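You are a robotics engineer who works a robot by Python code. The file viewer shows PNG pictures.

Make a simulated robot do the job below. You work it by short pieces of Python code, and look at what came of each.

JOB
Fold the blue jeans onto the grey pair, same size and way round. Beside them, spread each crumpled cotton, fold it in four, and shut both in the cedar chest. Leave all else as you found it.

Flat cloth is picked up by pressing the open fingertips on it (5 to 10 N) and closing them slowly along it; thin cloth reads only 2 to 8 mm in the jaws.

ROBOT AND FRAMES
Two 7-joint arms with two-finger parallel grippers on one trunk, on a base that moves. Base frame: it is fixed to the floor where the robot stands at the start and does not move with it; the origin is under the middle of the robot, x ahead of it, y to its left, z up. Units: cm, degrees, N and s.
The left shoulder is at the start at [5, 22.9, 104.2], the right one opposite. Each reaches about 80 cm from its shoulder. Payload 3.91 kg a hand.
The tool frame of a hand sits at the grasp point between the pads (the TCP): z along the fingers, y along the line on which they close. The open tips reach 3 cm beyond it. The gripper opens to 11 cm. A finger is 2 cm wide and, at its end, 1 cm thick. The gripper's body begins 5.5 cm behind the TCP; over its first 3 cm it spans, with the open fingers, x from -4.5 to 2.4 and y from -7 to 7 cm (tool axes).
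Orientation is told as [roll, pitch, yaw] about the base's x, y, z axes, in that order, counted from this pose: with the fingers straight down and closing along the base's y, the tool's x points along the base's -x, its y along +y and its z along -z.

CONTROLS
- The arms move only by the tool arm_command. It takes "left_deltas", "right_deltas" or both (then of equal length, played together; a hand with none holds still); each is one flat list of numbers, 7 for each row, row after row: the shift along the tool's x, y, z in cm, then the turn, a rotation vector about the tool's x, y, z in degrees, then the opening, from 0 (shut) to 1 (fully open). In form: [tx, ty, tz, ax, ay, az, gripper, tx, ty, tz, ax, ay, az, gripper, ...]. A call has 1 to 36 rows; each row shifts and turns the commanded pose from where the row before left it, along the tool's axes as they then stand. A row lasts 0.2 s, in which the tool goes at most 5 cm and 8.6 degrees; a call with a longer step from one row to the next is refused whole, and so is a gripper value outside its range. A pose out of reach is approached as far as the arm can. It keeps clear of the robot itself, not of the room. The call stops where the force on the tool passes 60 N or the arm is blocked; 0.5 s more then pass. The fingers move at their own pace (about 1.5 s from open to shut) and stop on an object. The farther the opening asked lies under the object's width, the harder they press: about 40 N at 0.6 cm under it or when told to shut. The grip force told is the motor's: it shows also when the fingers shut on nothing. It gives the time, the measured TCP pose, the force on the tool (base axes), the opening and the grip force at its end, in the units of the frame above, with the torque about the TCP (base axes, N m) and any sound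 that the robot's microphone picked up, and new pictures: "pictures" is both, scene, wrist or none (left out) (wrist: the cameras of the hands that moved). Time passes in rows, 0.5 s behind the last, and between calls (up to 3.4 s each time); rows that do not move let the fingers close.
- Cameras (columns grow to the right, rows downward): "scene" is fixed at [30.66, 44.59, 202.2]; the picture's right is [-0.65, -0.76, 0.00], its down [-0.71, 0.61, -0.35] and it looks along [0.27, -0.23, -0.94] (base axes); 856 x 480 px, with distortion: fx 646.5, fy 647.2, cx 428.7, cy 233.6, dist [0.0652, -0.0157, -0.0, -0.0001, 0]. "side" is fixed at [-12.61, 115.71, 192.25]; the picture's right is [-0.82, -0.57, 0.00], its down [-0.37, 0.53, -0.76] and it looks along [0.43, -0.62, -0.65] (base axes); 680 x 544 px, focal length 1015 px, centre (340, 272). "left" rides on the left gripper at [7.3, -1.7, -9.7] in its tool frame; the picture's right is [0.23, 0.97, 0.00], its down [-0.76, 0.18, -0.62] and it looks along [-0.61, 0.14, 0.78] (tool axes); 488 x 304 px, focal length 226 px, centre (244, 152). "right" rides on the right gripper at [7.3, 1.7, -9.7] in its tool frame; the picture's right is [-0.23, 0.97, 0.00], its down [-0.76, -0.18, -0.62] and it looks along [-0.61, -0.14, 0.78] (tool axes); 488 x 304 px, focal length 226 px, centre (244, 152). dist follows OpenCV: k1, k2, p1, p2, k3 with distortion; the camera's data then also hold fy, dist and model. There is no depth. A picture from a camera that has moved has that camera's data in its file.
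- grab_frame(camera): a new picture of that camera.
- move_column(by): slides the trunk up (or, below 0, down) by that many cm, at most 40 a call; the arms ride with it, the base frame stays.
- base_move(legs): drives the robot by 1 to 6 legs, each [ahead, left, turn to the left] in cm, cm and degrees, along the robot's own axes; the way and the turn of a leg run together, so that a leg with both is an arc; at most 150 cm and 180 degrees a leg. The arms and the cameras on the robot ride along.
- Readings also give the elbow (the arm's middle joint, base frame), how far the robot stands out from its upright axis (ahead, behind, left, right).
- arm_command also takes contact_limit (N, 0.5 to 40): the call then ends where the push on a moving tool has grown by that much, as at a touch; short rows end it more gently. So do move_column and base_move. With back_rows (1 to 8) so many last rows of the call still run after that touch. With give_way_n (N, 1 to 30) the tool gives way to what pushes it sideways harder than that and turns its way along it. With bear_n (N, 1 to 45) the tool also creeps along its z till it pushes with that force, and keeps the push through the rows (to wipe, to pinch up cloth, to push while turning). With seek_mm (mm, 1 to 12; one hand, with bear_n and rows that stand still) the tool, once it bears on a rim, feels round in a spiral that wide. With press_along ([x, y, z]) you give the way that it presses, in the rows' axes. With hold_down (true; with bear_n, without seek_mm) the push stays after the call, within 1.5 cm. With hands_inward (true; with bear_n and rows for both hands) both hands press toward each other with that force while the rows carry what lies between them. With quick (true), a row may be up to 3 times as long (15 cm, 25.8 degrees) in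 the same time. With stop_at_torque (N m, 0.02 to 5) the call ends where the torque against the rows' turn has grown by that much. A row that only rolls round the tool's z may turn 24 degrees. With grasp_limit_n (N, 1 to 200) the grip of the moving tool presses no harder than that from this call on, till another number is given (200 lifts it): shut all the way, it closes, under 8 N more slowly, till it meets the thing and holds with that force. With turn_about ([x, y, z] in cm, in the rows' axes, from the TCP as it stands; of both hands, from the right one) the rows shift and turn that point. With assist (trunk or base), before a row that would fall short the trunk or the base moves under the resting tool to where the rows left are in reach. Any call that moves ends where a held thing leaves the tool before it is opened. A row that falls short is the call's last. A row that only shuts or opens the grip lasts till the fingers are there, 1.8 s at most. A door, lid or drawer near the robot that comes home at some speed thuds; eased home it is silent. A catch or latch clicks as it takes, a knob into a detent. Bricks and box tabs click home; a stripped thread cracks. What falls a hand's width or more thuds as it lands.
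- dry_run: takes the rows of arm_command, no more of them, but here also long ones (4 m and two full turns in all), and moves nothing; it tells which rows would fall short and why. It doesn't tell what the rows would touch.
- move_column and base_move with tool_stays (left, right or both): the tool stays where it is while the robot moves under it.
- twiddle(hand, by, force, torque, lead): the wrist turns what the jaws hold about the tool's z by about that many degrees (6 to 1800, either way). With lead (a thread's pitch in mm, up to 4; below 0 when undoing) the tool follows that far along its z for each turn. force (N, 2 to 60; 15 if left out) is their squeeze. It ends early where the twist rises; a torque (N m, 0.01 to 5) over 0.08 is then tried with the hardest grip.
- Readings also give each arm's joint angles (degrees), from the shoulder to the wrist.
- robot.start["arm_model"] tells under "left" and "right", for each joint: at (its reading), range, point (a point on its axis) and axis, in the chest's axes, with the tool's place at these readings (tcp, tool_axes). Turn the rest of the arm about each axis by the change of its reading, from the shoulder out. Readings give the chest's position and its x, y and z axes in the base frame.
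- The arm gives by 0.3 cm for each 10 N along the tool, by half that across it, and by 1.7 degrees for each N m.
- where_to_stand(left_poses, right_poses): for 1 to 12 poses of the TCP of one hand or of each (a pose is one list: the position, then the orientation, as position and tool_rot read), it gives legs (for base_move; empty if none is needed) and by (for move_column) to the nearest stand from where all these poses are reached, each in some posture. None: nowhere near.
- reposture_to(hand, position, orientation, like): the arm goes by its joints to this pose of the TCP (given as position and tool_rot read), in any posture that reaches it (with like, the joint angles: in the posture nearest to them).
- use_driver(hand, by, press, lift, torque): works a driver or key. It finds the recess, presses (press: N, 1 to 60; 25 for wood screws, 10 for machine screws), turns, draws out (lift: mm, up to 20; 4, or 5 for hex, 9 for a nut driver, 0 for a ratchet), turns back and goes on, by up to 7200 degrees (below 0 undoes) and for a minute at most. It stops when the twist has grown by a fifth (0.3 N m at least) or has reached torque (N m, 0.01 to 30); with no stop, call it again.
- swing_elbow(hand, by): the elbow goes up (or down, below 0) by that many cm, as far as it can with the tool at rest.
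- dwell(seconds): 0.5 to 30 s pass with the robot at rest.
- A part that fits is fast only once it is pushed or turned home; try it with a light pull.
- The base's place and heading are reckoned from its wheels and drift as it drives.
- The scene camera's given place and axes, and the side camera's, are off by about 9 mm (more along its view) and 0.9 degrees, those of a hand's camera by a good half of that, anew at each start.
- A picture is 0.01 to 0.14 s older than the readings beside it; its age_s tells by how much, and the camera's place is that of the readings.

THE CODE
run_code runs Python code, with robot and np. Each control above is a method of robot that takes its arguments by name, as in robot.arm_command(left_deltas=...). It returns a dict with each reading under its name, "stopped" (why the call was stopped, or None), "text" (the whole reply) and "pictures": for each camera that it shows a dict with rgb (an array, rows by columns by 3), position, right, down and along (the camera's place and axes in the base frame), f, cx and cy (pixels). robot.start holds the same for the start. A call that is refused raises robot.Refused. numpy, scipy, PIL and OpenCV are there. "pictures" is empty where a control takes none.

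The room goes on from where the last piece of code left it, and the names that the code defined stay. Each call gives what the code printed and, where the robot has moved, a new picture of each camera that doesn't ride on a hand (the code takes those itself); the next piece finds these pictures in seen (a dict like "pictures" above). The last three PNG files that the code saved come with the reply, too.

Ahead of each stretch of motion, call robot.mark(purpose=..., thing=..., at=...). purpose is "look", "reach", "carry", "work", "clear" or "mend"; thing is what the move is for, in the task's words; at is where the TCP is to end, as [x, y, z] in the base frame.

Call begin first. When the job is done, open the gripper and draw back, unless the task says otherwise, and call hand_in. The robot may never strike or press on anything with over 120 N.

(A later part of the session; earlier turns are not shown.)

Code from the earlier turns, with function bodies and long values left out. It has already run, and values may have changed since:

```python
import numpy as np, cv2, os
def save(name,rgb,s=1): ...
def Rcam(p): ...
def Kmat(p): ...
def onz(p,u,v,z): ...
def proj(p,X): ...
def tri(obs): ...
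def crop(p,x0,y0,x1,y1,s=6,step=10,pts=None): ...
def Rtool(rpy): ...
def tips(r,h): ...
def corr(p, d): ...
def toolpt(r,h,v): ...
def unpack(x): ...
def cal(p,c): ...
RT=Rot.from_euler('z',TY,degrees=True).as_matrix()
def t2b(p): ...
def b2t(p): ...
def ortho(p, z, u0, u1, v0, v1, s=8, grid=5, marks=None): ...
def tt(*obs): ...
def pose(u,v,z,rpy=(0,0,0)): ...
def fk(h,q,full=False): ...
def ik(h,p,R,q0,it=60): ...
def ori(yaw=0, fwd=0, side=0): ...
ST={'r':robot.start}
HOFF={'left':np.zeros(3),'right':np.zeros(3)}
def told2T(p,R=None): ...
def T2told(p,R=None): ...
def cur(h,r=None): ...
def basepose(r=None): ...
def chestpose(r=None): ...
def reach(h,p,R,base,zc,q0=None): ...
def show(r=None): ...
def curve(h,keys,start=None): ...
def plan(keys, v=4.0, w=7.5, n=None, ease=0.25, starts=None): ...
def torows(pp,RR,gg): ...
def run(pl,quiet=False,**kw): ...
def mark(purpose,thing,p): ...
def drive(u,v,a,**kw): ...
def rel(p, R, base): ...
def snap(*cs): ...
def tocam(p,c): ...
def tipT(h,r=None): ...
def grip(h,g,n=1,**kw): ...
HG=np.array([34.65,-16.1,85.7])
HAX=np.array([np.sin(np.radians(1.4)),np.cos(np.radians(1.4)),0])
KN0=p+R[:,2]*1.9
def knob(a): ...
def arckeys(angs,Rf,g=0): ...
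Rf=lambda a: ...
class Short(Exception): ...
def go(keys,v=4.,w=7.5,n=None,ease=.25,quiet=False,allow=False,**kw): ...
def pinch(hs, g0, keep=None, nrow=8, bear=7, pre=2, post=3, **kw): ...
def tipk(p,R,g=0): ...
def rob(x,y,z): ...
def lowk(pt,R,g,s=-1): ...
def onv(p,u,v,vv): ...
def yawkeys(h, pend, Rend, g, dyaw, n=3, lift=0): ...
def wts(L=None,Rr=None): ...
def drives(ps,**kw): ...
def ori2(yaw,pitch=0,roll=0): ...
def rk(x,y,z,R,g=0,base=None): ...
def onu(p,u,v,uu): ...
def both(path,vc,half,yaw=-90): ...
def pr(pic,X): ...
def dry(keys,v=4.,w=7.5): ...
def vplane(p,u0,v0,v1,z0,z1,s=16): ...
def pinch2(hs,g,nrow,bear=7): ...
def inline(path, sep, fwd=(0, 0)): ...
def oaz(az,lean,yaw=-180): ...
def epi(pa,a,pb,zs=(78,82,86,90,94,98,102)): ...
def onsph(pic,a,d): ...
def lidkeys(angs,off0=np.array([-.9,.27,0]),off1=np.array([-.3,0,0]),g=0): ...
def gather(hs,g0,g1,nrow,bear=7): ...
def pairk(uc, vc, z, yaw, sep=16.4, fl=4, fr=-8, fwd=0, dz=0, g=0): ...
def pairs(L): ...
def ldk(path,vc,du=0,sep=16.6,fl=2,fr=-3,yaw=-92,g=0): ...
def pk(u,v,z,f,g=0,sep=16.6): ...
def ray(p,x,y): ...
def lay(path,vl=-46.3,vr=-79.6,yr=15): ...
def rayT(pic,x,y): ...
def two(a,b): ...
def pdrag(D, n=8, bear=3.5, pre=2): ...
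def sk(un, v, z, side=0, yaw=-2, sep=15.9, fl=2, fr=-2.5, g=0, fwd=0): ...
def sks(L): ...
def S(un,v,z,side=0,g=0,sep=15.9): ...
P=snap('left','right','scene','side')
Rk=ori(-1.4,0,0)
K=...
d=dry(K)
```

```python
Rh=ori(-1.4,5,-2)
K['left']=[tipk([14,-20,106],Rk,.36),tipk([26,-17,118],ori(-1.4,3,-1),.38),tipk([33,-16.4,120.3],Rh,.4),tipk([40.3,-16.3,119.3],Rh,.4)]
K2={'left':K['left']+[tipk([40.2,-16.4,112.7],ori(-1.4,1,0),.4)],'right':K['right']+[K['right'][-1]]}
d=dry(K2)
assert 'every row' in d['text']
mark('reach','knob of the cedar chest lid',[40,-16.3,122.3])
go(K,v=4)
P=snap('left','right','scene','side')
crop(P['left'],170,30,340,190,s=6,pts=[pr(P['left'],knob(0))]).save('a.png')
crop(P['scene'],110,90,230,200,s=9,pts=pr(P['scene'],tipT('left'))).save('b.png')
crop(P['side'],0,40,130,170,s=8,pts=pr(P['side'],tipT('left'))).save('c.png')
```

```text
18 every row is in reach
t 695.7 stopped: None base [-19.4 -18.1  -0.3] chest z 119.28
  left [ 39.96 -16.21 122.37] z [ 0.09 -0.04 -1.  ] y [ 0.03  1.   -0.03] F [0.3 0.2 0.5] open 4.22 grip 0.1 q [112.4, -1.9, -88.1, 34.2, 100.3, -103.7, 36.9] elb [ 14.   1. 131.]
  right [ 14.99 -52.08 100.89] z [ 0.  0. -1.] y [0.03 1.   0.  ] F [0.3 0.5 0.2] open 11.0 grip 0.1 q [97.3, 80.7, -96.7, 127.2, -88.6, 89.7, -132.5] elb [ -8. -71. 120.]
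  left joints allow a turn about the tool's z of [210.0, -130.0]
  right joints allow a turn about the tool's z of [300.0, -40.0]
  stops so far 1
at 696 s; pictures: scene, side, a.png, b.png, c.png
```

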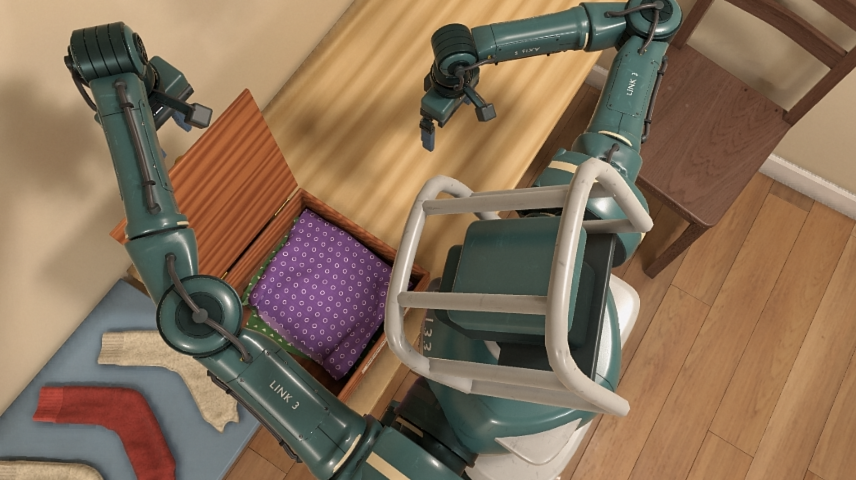

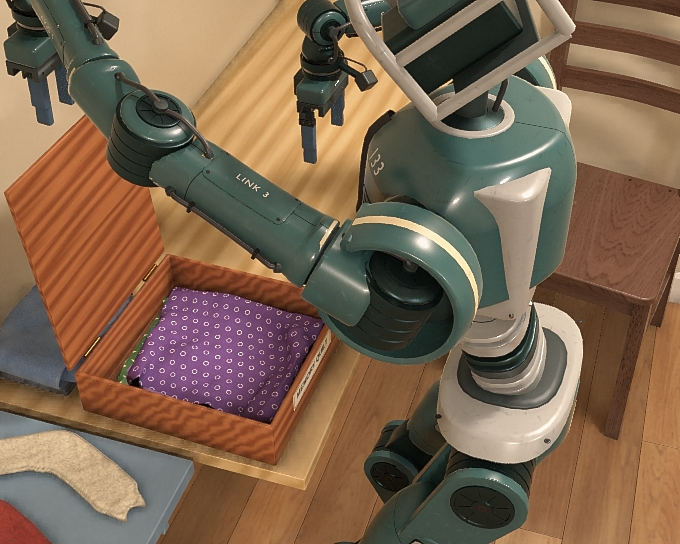

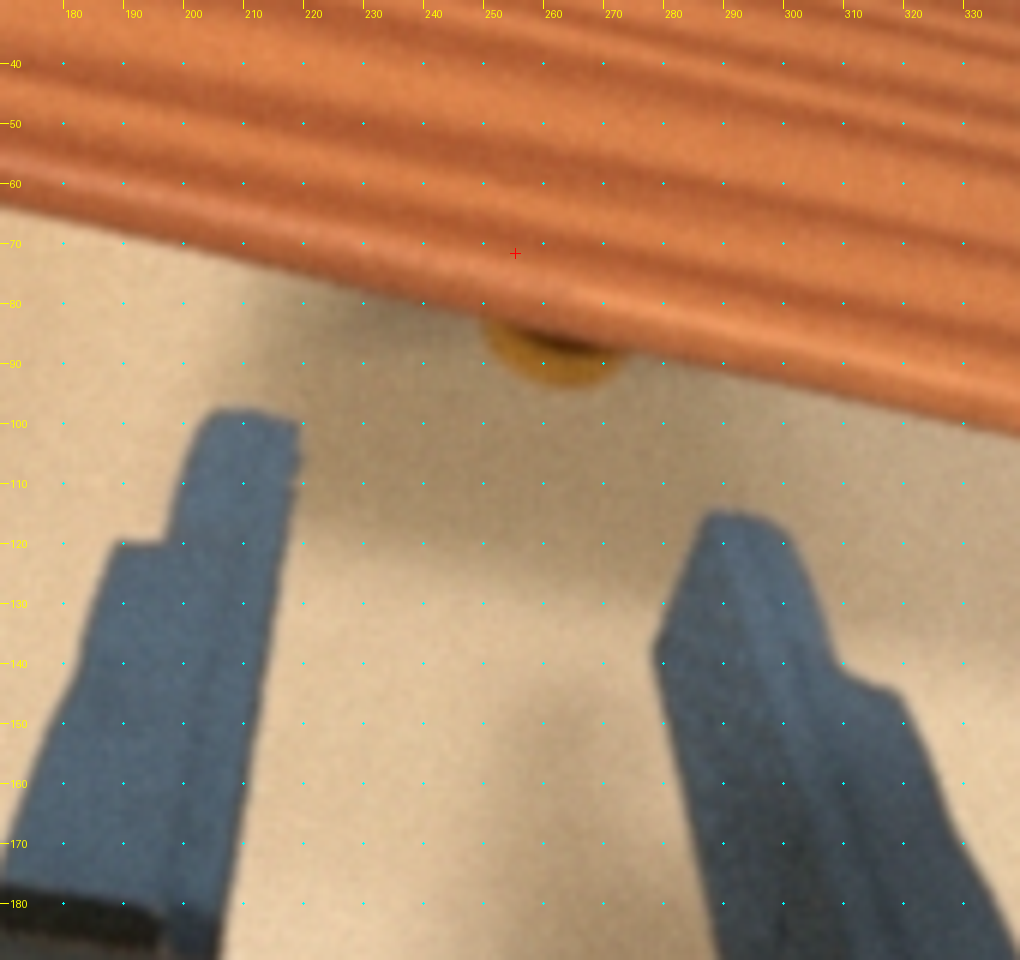

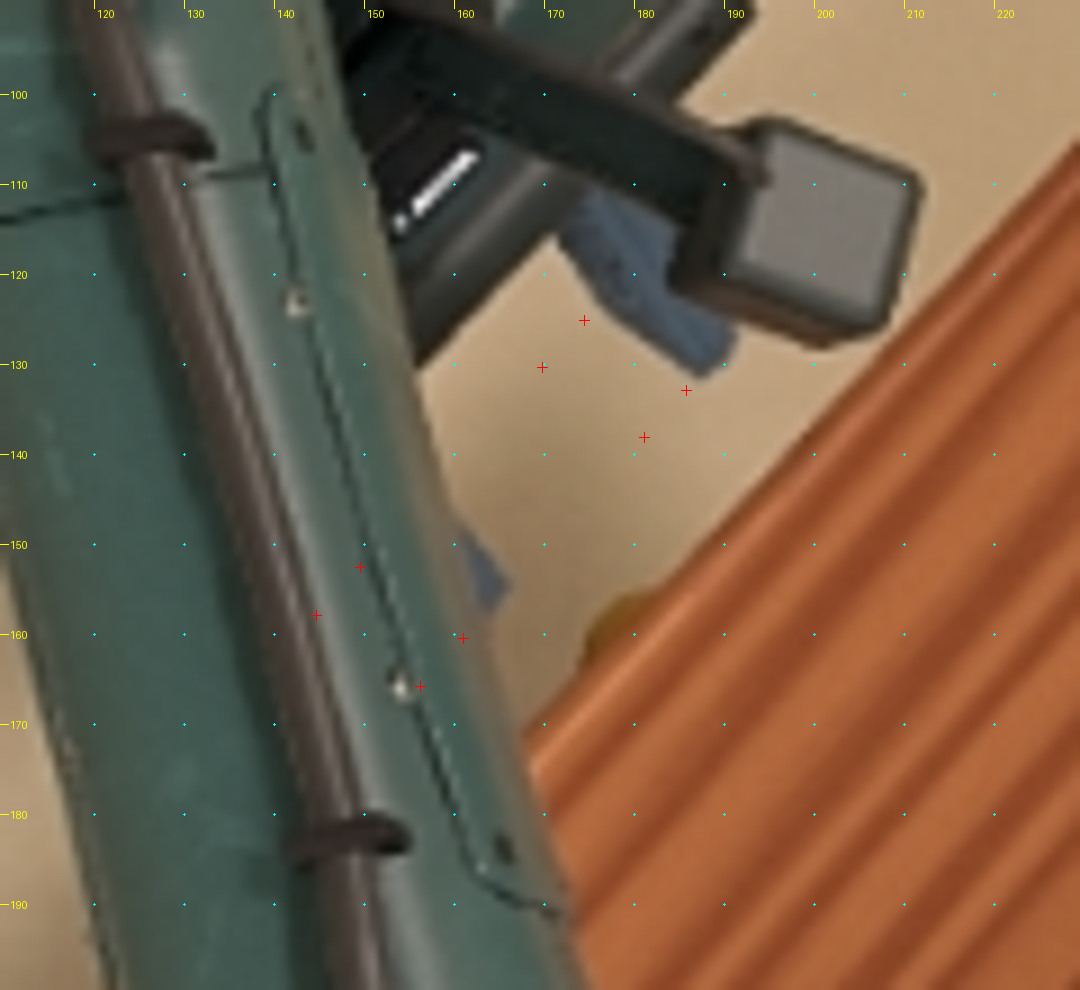

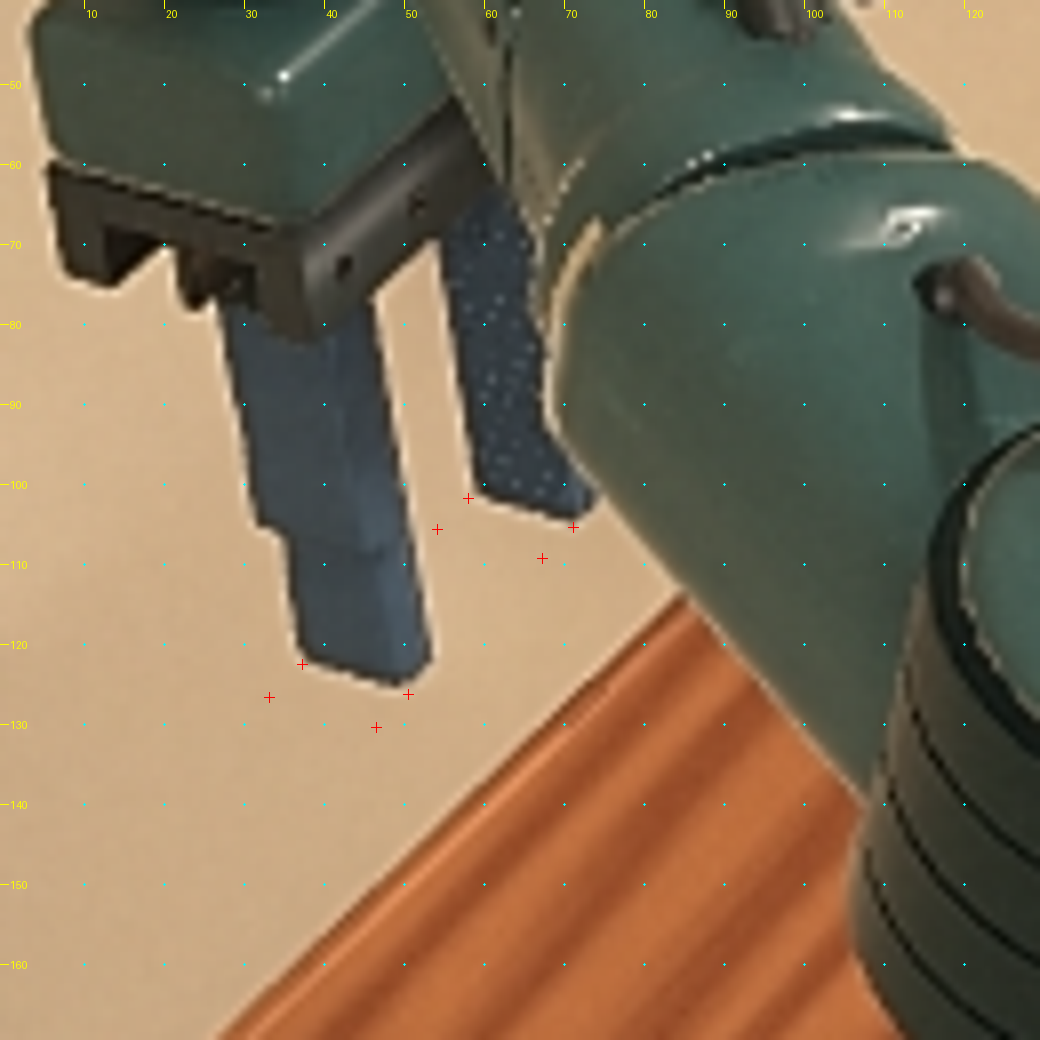

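```python
T=tipT('left')
# outer +x corner of the left (+y) finger, and inner +x corner of the right finger
print(T.round(2))
a,e=tri([(P['side'],50,125.5),(P['scene'],161.0,160.5)]) if False else (None,None)
from scipy.optimize import least_squares
obs=[('side',1,(50.0,125.3)),('side',3,(36.8,122.0)),('side',4,(71.0,104.5)),('side',6,(58.5,101.0)),('scene',4,(187.5,131.5)),('scene',5,(191.5,127.0)),('scene',0,(166.3,154.7))]
s=least_squares(lambda d:np.concatenate([pr(P[c],T[i]+d)-np.array(x) for c,i,x in obs]),np.zeros(3));print(s.x.round(2),s.fun.round(1))
old=HOFF['left'].copy()
for d in (np.zeros(3),s.x):
    HOFF['left']=old+d
    Q=snap('left','scene')
    print(d.round(2),Q['left']['position'],tt((Q['left'],264,81),(Q['scene'],180.5,161.5)),[b2t(onz(Q['left'],264,81,z)).round(2) for z in (113,113.6,114.2)],[b2t(onz(Q['left'],262,85.5,z)).round(2) for z in (116,116.6,117.2)])
HOFF['left']=old
print([b2t(onz(P['scene'],180.5,161.5,z)).round(2) for z in (113,113.6,114.2,114.8)])
print(tt((P['side'],5,191),(P['scene'],110,234)),tt((P['side'],122,82),(P['scene'],247,88)))
```

```text
[[ 39.3  -14.18 119.22]
 [ 39.33 -13.18 119.19]
 [ 41.29 -14.24 119.4 ]
 [ 41.32 -13.24 119.37]
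 [ 39.17 -18.4  119.36]
 [ 39.13 -19.4  119.4 ]
 [ 41.16 -18.45 119.54]
 [ 41.13 -19.45 119.58]]
[ 0.03 -1.16  0.03] [ 0.9  0.4  0.8 -0.1  0.4  0.3 -0.1  0.1 -1.3  0.3 -0.6 -0.4 -0.  -0.7]
[0. 0. 0.] [ 78.8636404   38.26311205 131.52303273] (array([ 38.4, -15.9, 117.1]), [0.14, 0.14]) [array([ 40.39, -15.28, 113.  ]), array([ 40.12, -15.36, 113.6 ]), array([ 39.85, -15.44, 114.2 ])] [array([ 39.4 , -15.75, 116.  ]), array([ 39.11, -15.83, 116.6 ]), array([ 38.82, -15.91, 117.2 ])]
[ 0.03 -1.16  0.03] [ 79.22378262  37.15636115 131.55158781] (array([ 40. , -16.6, 114.2]), [0.06, 0.06]) [array([ 40.43, -16.43, 113.  ]), array([ 40.16, -16.52, 113.6 ]), array([ 39.89, -16.6 , 114.2 ])] [array([ 39.44, -16.91, 116.  ]), array([ 39.15, -16.99, 116.6 ]), array([ 38.86, -17.07, 117.2 ])]
[array([ 40.73, -16.8 , 113.  ]), array([ 40.36, -16.68, 113.6 ]), array([ 40.  , -16.55, 114.2 ]), array([ 39.64, -16.43, 114.8 ])]
(array([ 39.2,  -2.2, 117. ]), [0.09, 0.09]) (array([ 38. , -31.1, 116.8]), [0.08, 0.08])
at 696 s; pictures: none, as the robot has not moved
```

```python
HOFF['left']=old+s.x
Rg=ori(-1,0,0)
K={'left':[tipk([40.5,-16.6,116.5],ori(-1,1.5,-.5),.4),tipk([40.4,-16.6,113.1],Rg,.4)]}
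dry(K)
mark('reach','knob of the cedar chest lid',[40.4,-16.6,116.1])
go(K,v=1.6,contact_limit=4)
P=snap('left','scene','side')
crop(P['left'],170,50,340,200,s=6).save('a.png')
crop(P['side'],0,60,130,190,s=8).save('c.png')
```

```text
3 every row is in reach
t 698.7 stopped: None base [-19.4 -18.1  -0.3] chest z 119.32
  left [ 40.4  -16.67 116.1 ] z [ 0. -0. -1.] y [ 0.02  1.   -0.  ] F [0.5 0.2 0.5] open 4.22 grip 0.0 q [106.9, -1.1, -92.1, 35.6, 102.0, -102.1, 37.1] elb [ 15.   2. 128.]
  right [ 15.   -52.05 100.88] z [-0.  0. -1.] y [0.03 1.   0.  ] F [0.5 0.5 0.5] open 11.0 grip 0.1 q [97.3, 80.6, -96.7, 127.2, -88.6, 89.6, -132.5] elb [ -8. -71. 120.]
  left joints allow a turn about the tool's z of [210.0, -130.0]
  stops so far 1
at 699 s; pictures: scene, side, a.png, c.png
```

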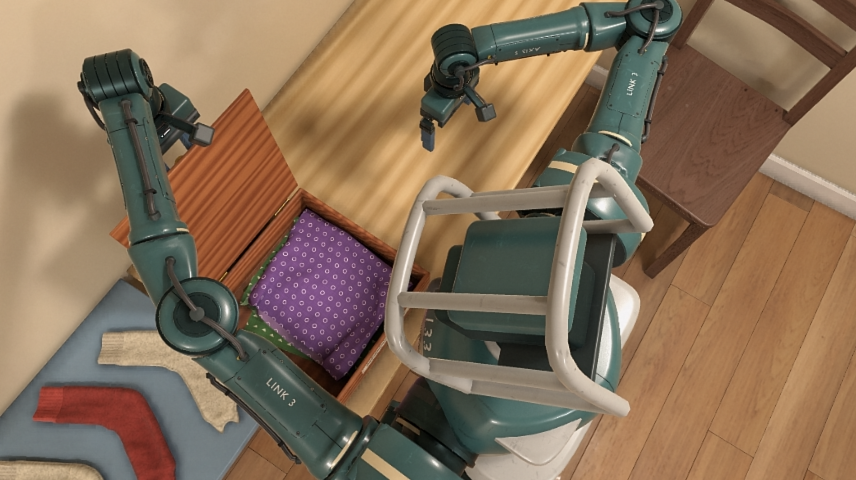

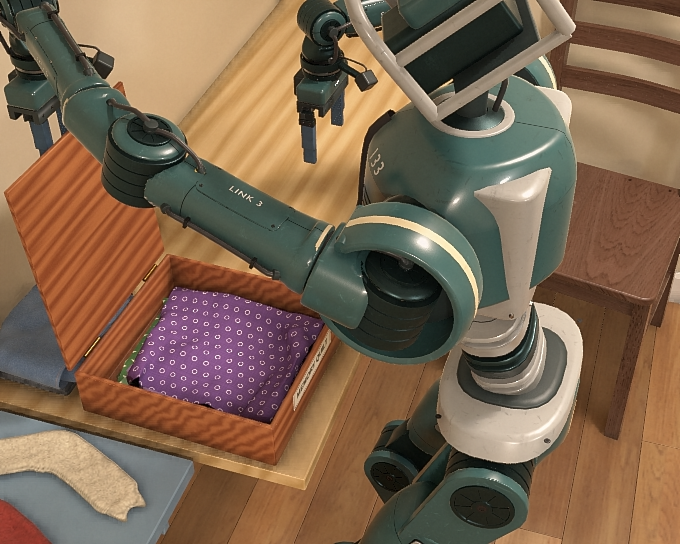

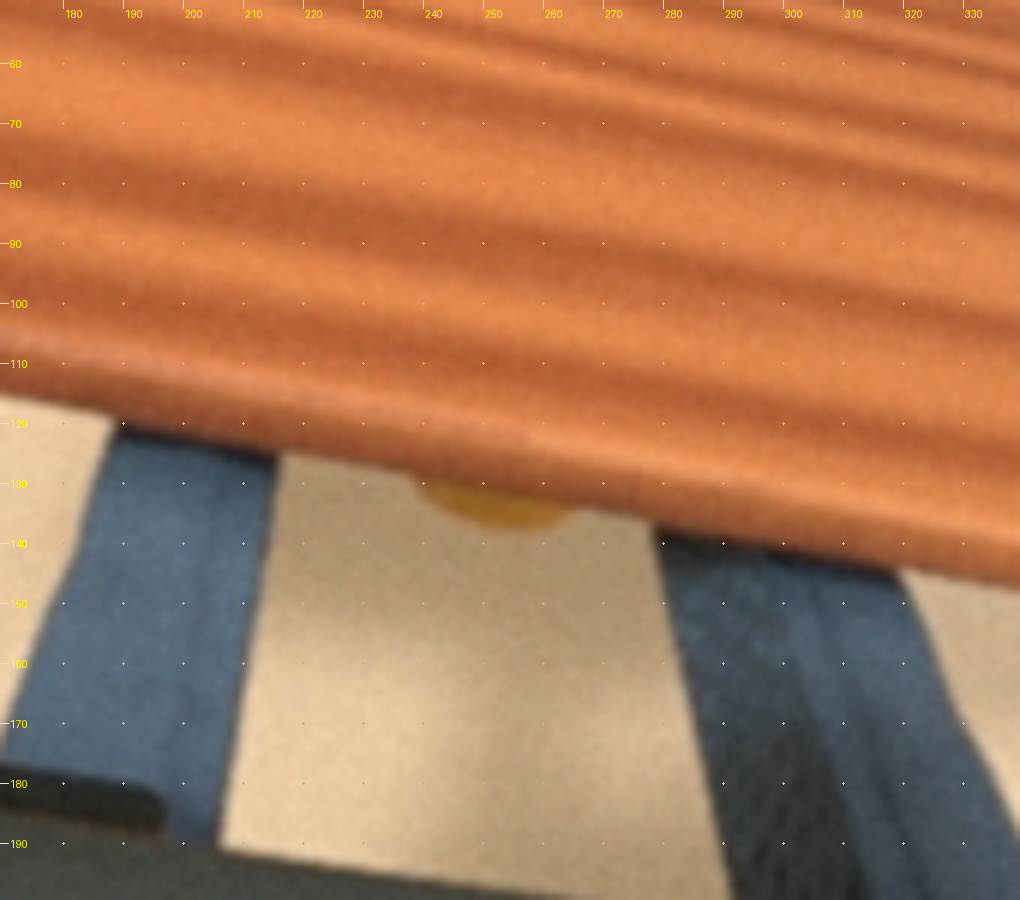

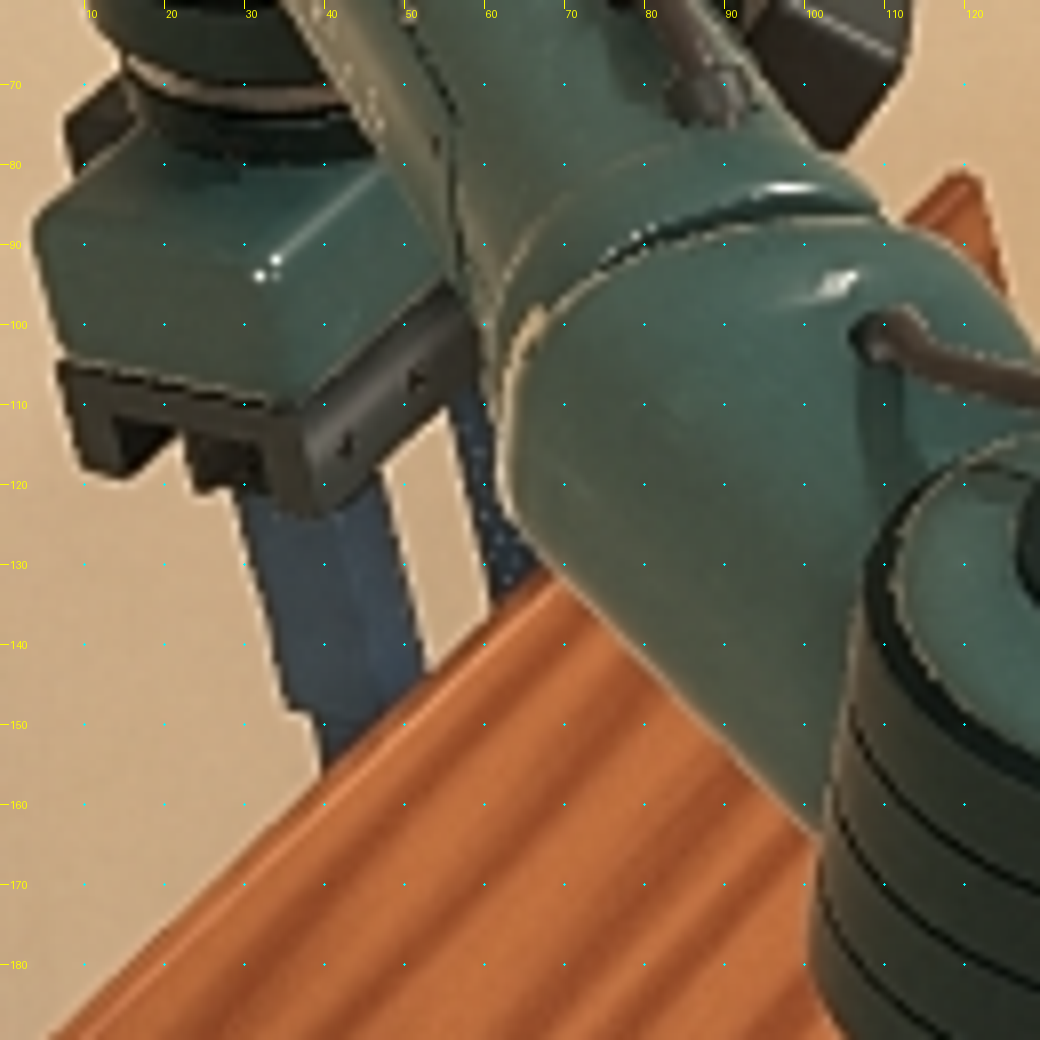

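```python
print([b2t(onz(P['left'],253,120,z)).round(2) for z in (113.4,114,114.6)])
grip('left',0,1,grasp_limit_n=12)
off1=np.array([.85,-.4,.6]);off0=np.array([.15,-.9,.5])
def lk(angs): return [(knob(a)+off1+(off0-off1)*a/95+np.array([0,0,1.9]),Rg,0) for a in angs]
print([k[0].round(2) for k in lk([0,10,30,60,95])])
dry({'left':lk([5,10,20,30,40,50,60,70,80,90,95])})
```

```text
[array([ 40.23, -16.58, 113.4 ]), array([ 39.9 , -16.68, 114.  ]), array([ 39.56, -16.78, 114.6 ])]
t 700.7 stopped: None base [-19.4 -18.1  -0.3] chest z 119.32
  left [ 40.41 -16.62 116.1 ] z [ 0. -0. -1.] y [ 0.02  1.   -0.  ] F [0.6 0.7 0.5] open 2.16 grip 10.5 q [106.9, -1.1, -92.0, 35.6, 102.0, -102.1, 37.1] elb [ 15.   2. 128.]
  right [ 15.01 -52.05 100.89] z [ 0.  0. -1.] y [0.03 1.   0.  ] F [0.4 0.5 0.4] open 11.0 grip 0.0 q [97.3, 80.6, -96.7, 127.2, -88.6, 89.6, -132.5] elb [ -8. -71. 120.]
  left_mean force [0.35, 0.55, 0.52]
  right_mean force [0.31, 0.63, 0.47]
  left joints allow a turn about the tool's z of [210.0, -130.0]
  stops so far 1
[array([ 40.37, -16.65, 116.07]), array([ 35.38, -16.58, 116.49]), array([ 25.56, -16.45, 114.74]), array([ 13.36, -16.31, 106.29]), array([  6.62, -16.34,  90.52])]
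16 every row is in reach
at 701 s; pictures: scene, side
```

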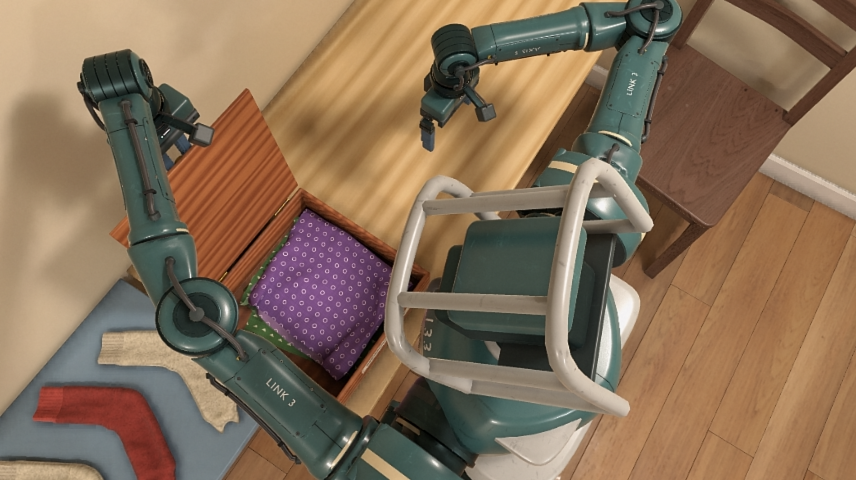

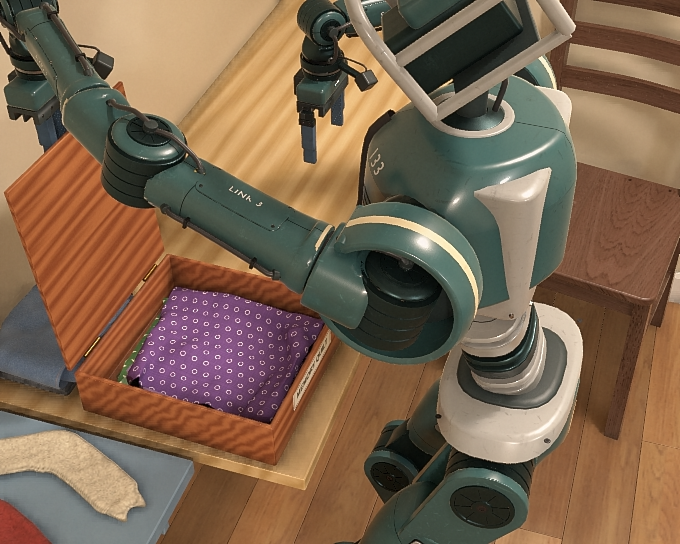

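```python
mark('work','lid of the cedar chest',[6.6,-16.3,90.5])
go({'left':lk([5,10,17,24,31,38,45])},v=2.2)
P=snap('left')
save('a.png',P['left']['rgb'],2)
```

```text
t 703.8 stopped: None base [-19.4 -18.1  -0.3] chest z 119.43
  left [ 18.96 -16.44 111.19] z [ 0. -0. -1.] y [ 0.02  1.   -0.  ] F [ 1.5 -0.7 -3. ] open 2.16 grip 11.3 q [107.2, 23.8, -88.8, 107.9, 107.4, -92.7, 84.3] elb [ 14.  15. 128.]
  right [ 15.03 -52.06 100.87] z [-0.  0. -1.] y [0.03 1.   0.  ] F [0.4 0.5 0.4] open 11.0 grip 0.0 q [97.2, 80.6, -96.8, 127.2, -88.7, 89.5, -132.5] elb [ -8. -71. 120.]
  left joints allow a turn about the tool's z of [260.0, -90.0]
  stops so far 1
at 704 s; pictures: scene, side, a.png
```

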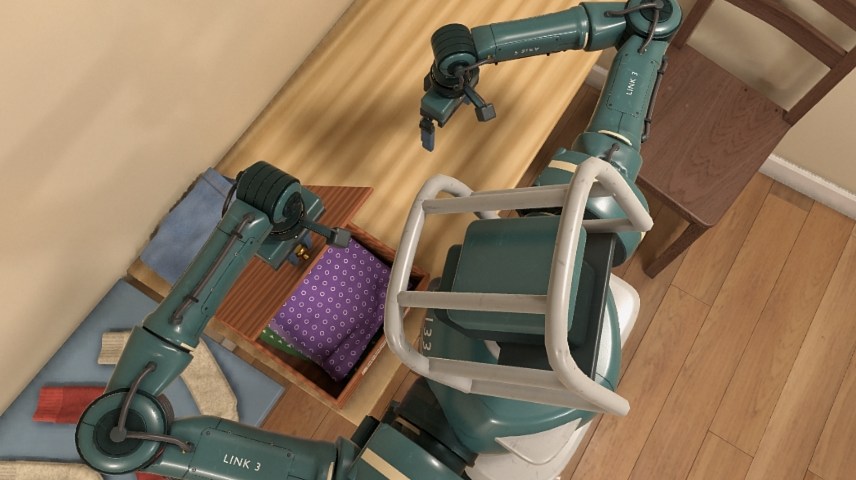

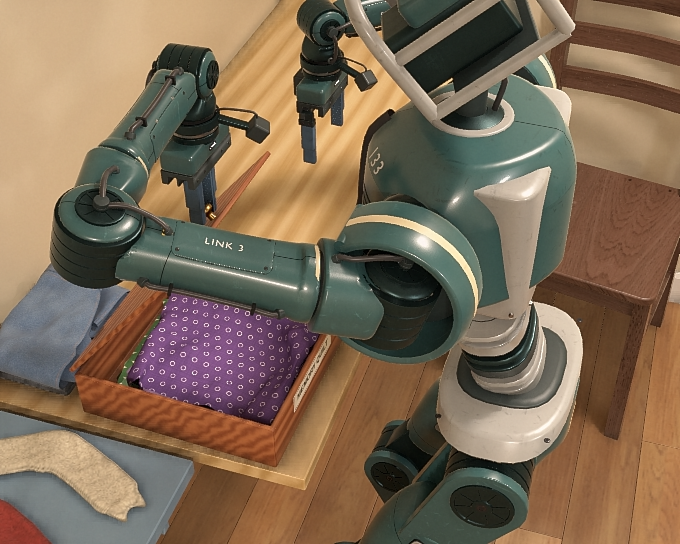

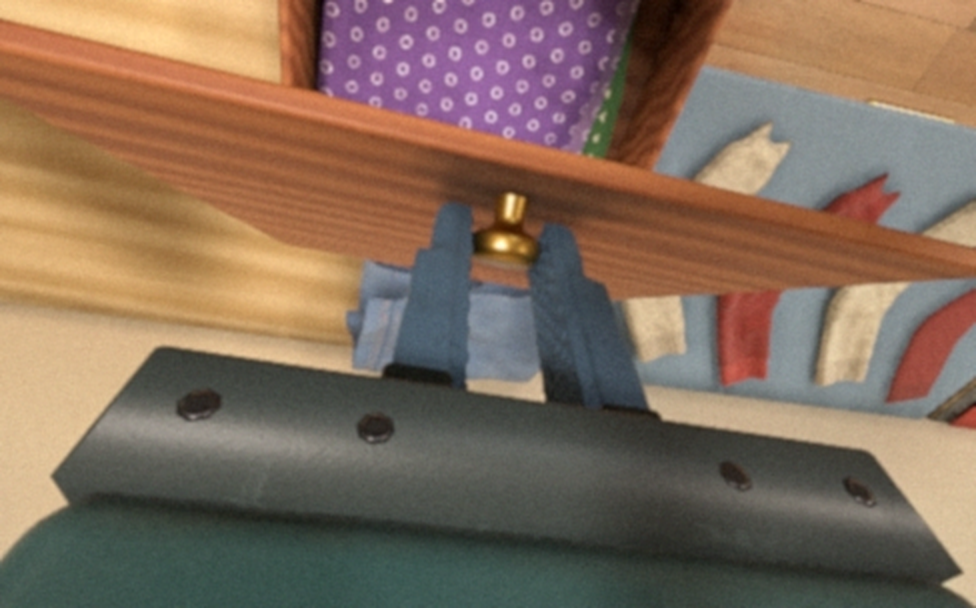

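```python
go({'left':lk([52,60,68,76,84,90.5])},v=2.2)
f=RT.T@np.array(ST['r']['left_contact_force'])
if np.linalg.norm(f)<12:
    r=go({'left':lk([93,96.2])},v=.8,contact_limit=4)
    print(r['text'][-400:])
P=snap('left','scene','side')
save('a.png',P['left']['rgb'],2);crop(P['side'],60,240,370,490,s=4).save('b.png')
```

```text
t 706.9 stopped: None base [-19.4 -18.1  -0.3] chest z 119.28
  left [  6.96 -16.18  92.81] z [ 0.  0. -1.] y [0.02 1.   0.  ] F [ 3.6  0.7 -1.7] open 2.16 grip 10.9 q [90.8, 19.8, -107.5, 131.2, 78.9, -76.9, 112.1] elb [ 16.  13. 119.]
  right [ 15.03 -52.05 100.87] z [-0.  0. -1.] y [0.03 1.   0.  ] F [0.4 0.5 0.5] open 11.0 grip 0.0 q [97.4, 80.6, -96.7, 127.2, -88.6, 89.7, -132.5] elb [ -8. -71. 120.]
  left joints allow a turn about the tool's z of [280.0, -60.0]
  stops so far 1
t 708.9 stopped: stopped in row 5 (left hand): the force on the tool changed by as much as was asked; the commanded pose now lies on the row's line, as far along as the tool got base [-19.4 -18.1  -0.3] chest z 119.24
  left [  6.5  -16.31  90.25] z [-0.  0. -1.] y [0.02 1.   0.  ] F [2.8 2.3 1.5] open 2.16 grip 10.9 q [88.2, 18.7, -110.9, 129.9, 74.7, -74.9, 113.0] elb [ 16.  13. 118.]
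  right [ 15.01 -52.04 100.88] z [-0.  0. -1.] y [0.03 1.   0.  ] F [0.4 0.2 0.1] open 11.0 grip 0.0 q [97.4, 80.6, -96.6, 127.2, -88.5, 89.7, -132.5] elb [ -8. -71. 120.]
  left joints allow a turn about the tool's z of [290.0, -60.0]
  stops so far 1
  stopped in row 5 (left hand) the force on the tool changed by as much as was asked; the commanded pose now lies on the row's line, as far along as the tool got
: [-41.3, 9.0]
robot x, y, heading: [29.73, 23.25, 16.4]
stands out: [41.0, 30.0, 38.0, 60.0]
chest position: [29.62, 23.28, 119.24]
chest axes: [[0.9607, 0.2776, -0.0001], [-0.2776, 0.9607, -0.0002], [0.0001, 0.0002, 1.0]]
stops so far: 1
stopped in row 5 (left hand): the force on the tool changed by as much as was asked; the commanded pose now lies on the row's line, as far along as the tool got
at 709 s; pictures: scene, side, a.png, b.png
```

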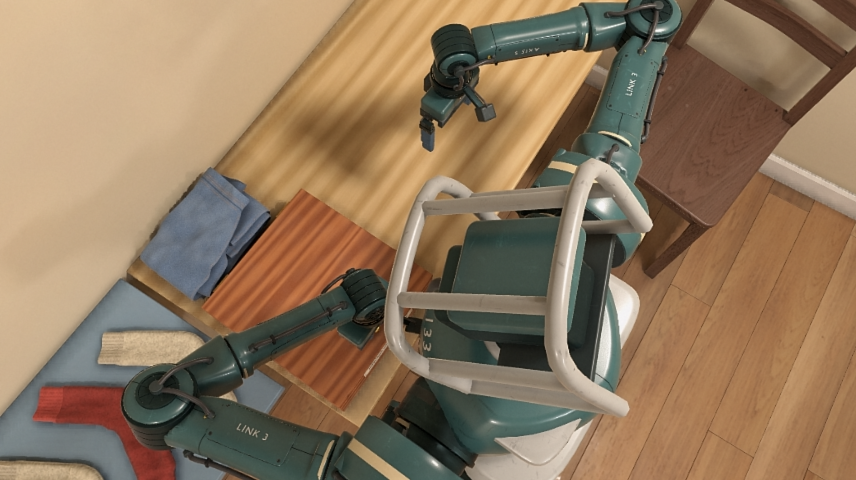

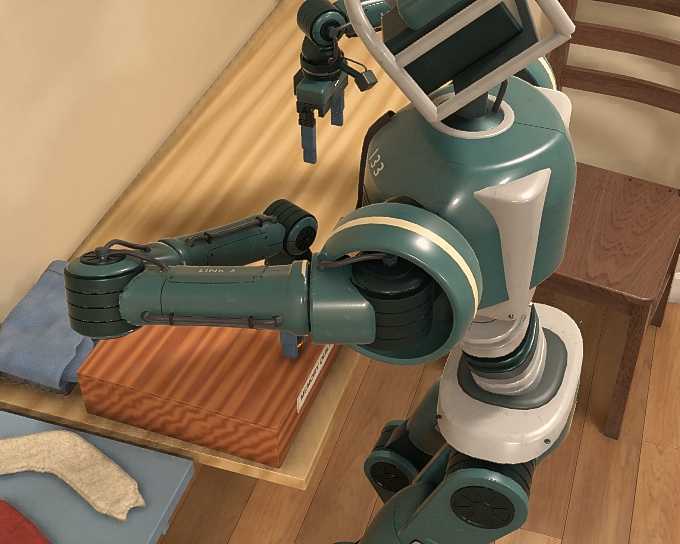

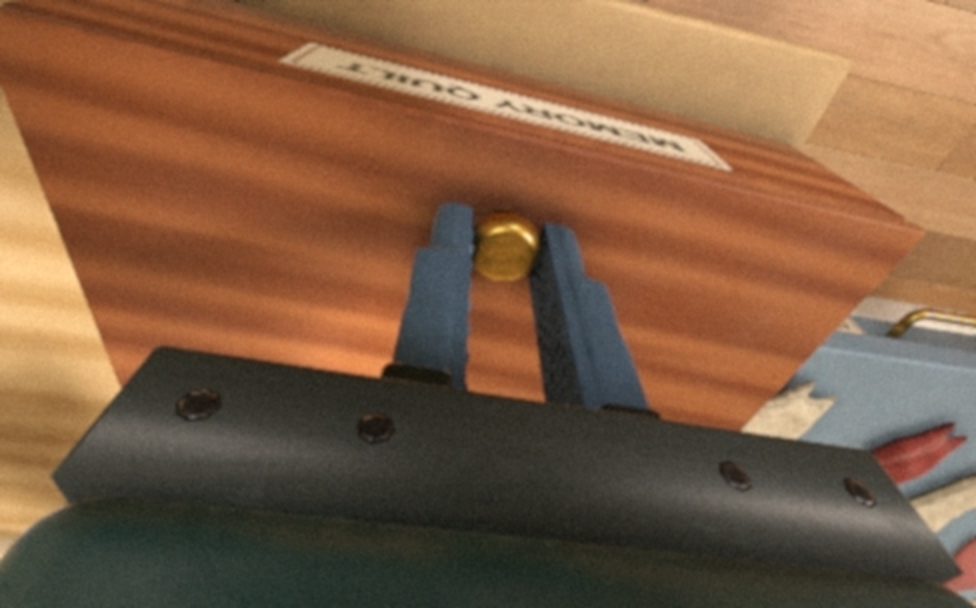

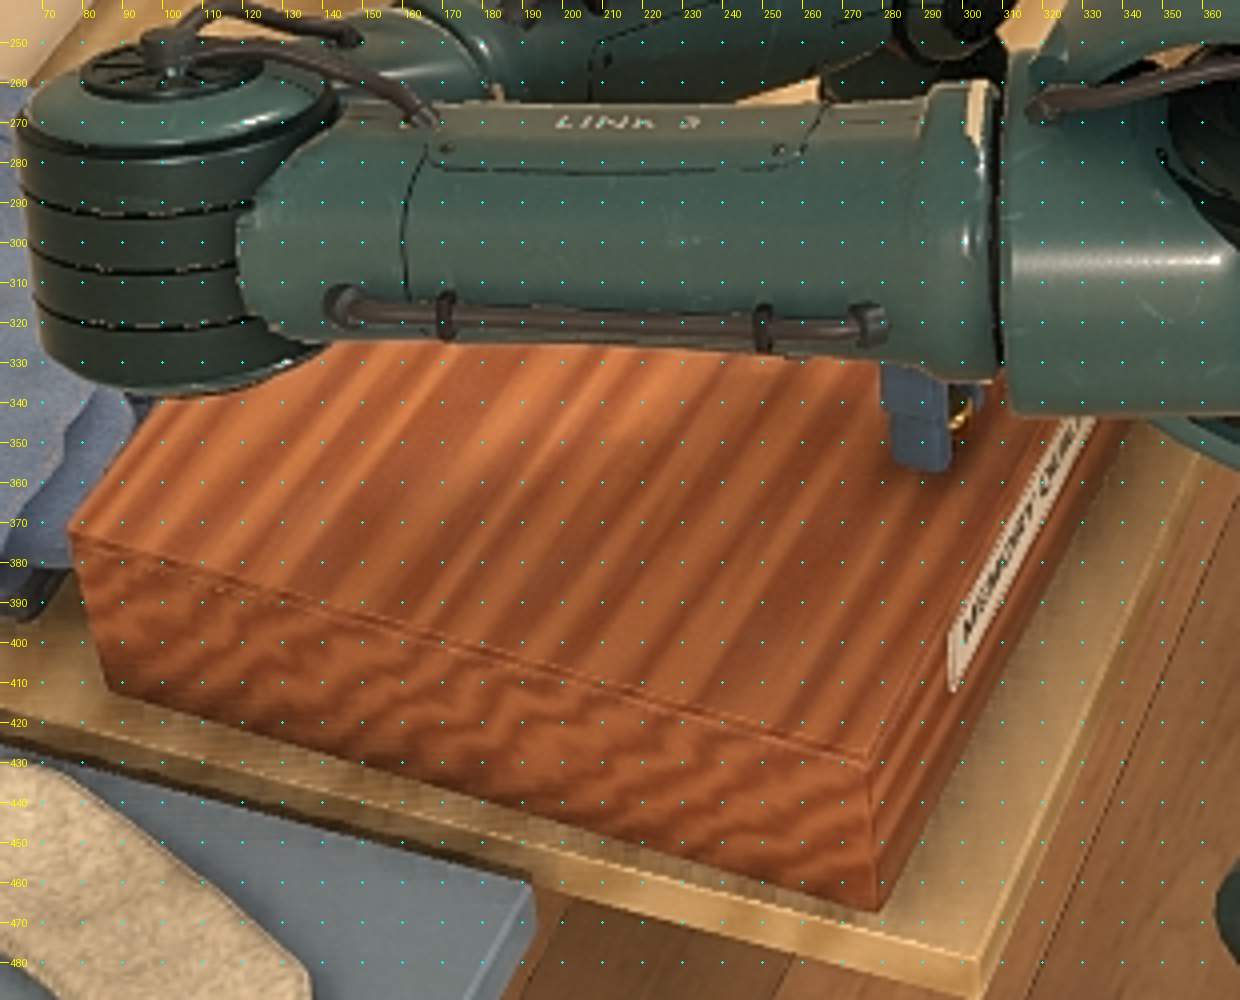

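```python
mark('clear','cedar chest',[8,-20,105])
grip('left',.45,1,grasp_limit_n=200)
K={'left':[tipk([6.5,-16.3,93],Rg,.6),tipk([8,-19,102],Rg,1)]}
dry(K)
go(K,v=3)
P=snap('left','right','scene','side')
ortho(P['scene'],82,28,58,-34,4,s=26).save('a.png');crop(P['side'],0,230,160,410,s=6).save('b.png');save('c.png',P['left']['rgb'],2)
```

```text
t 709.7 stopped: None base [-19.4 -18.1  -0.3] chest z 119.24
  left [  6.45 -16.47  90.25] z [-0.  0. -1.] y [0.02 1.   0.  ] F [ 0.5 -0.   0.4] open 4.96 grip 0.0 q [88.1, 18.4, -110.8, 129.7, 74.7, -74.9, 113.2] elb [ 16.  13. 117.]
  right [ 15.01 -52.06 100.89] z [ 0.  0. -1.] y [0.03 1.   0.  ] F [0.3 0.3 0.3] open 11.0 grip 0.0 q [97.4, 80.6, -96.6, 127.2, -88.5, 89.7, -132.5] elb [ -8. -71. 120.]
  left_mean force [0.84, 1.0, 0.76]
  right_mean force [0.27, 0.48, 0.28]
  left joints allow a turn about the tool's z of [290.0, -60.0]
  stops so far 1
6 every row is in reach
t 711.5 stopped: None base [-19.4 -18.1  -0.3] chest z 119.24
  left [  8.04 -18.91 105.08] z [-0.   -0.01 -1.  ] y [ 0.02  1.   -0.01] F [0.5 0.2 0.4] open 11.0 grip 0.0 q [102.5, 17.8, -90.0, 126.8, 101.8, -85.7, 108.2] elb [ 15.  12. 126.]
  right [ 15.01 -52.05 100.89] z [ 0.  0. -1.] y [0.03 1.   0.  ] F [0.4 0.5 0.2] open 11.0 grip 0.2 q [97.4, 80.6, -96.6, 127.2, -88.5, 89.7, -132.5] elb [ -8. -71. 120.]
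  left joints allow a turn about the tool's z of [280.0, -110.0]
  stops so far 1
at 712 s; pictures: scene, side, a.png, b.png, c.png
```

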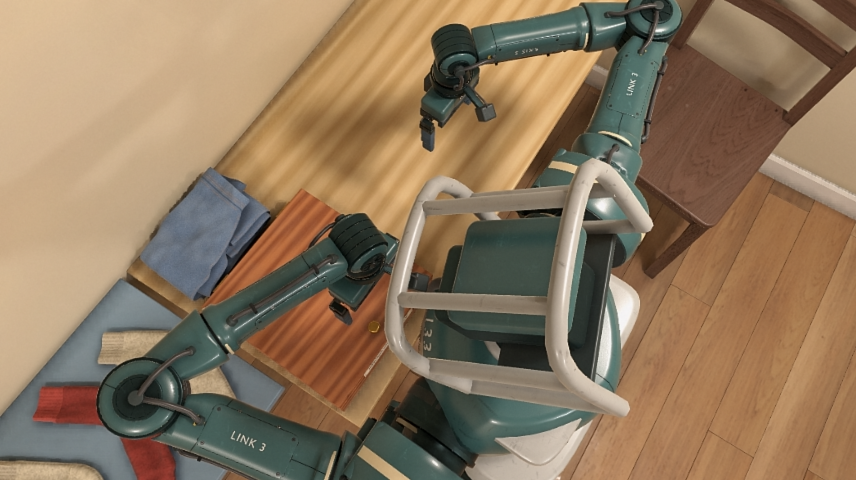

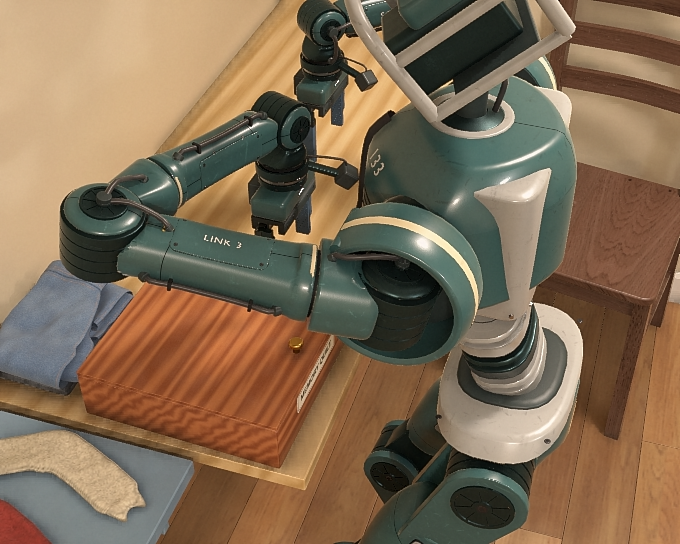

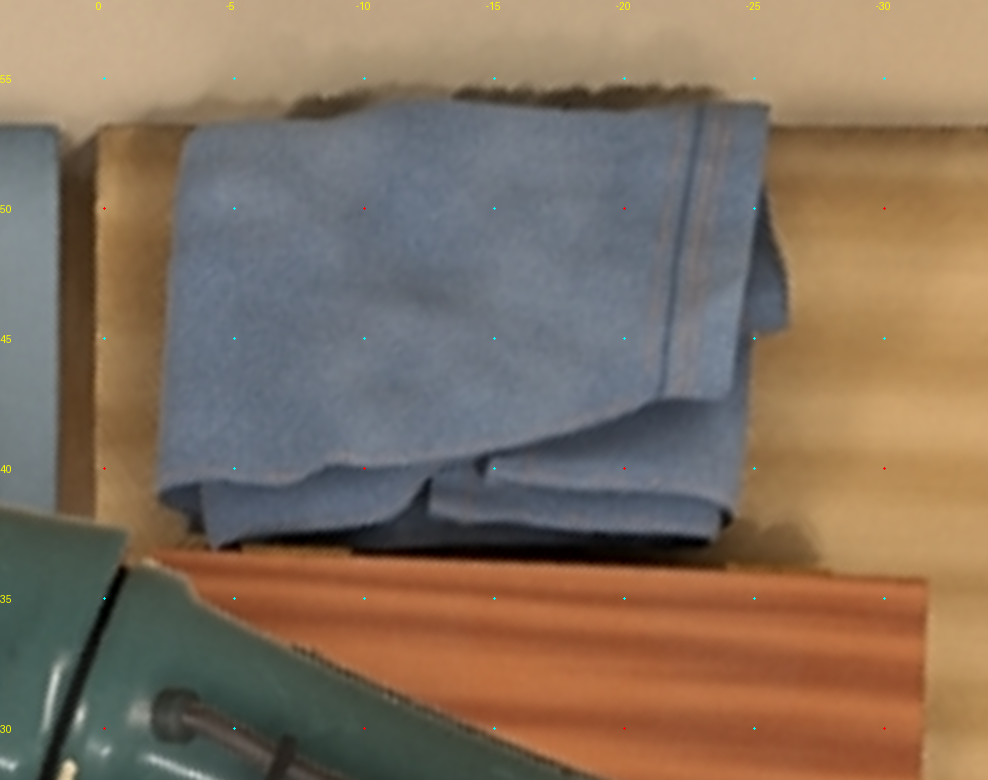

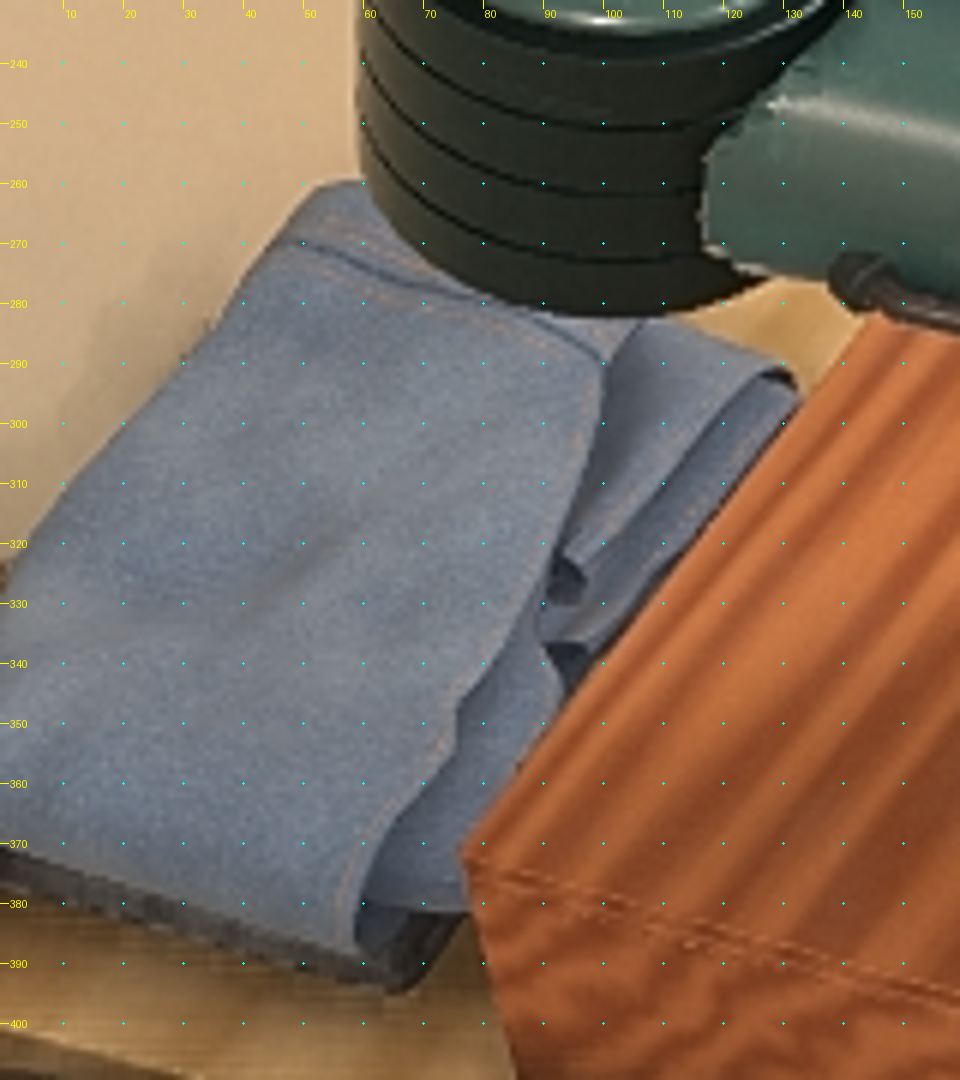

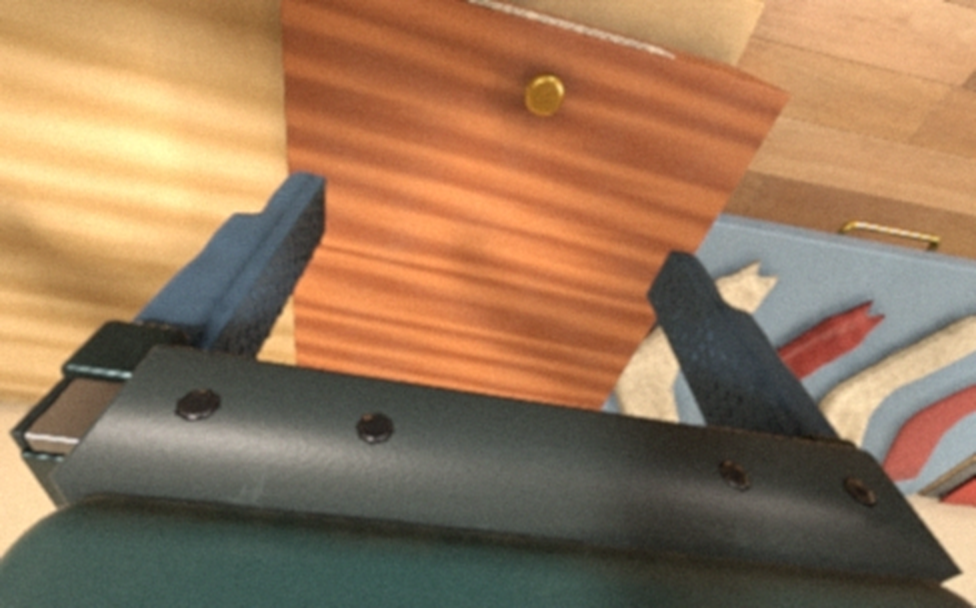

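```python
S0=robot.start['pictures']
print(S0.keys())
save('a.png',np.vstack([S0['scene']['rgb'],P['scene']['rgb']]),1.2)
if 'side' in S0: save('b.png',np.hstack([S0['side']['rgb'],P['side']['rgb']]),1.1)
```

```text
dict_keys(['scene', 'right', 'left', 'side'])
at 712 s; pictures: a.png, b.png
```

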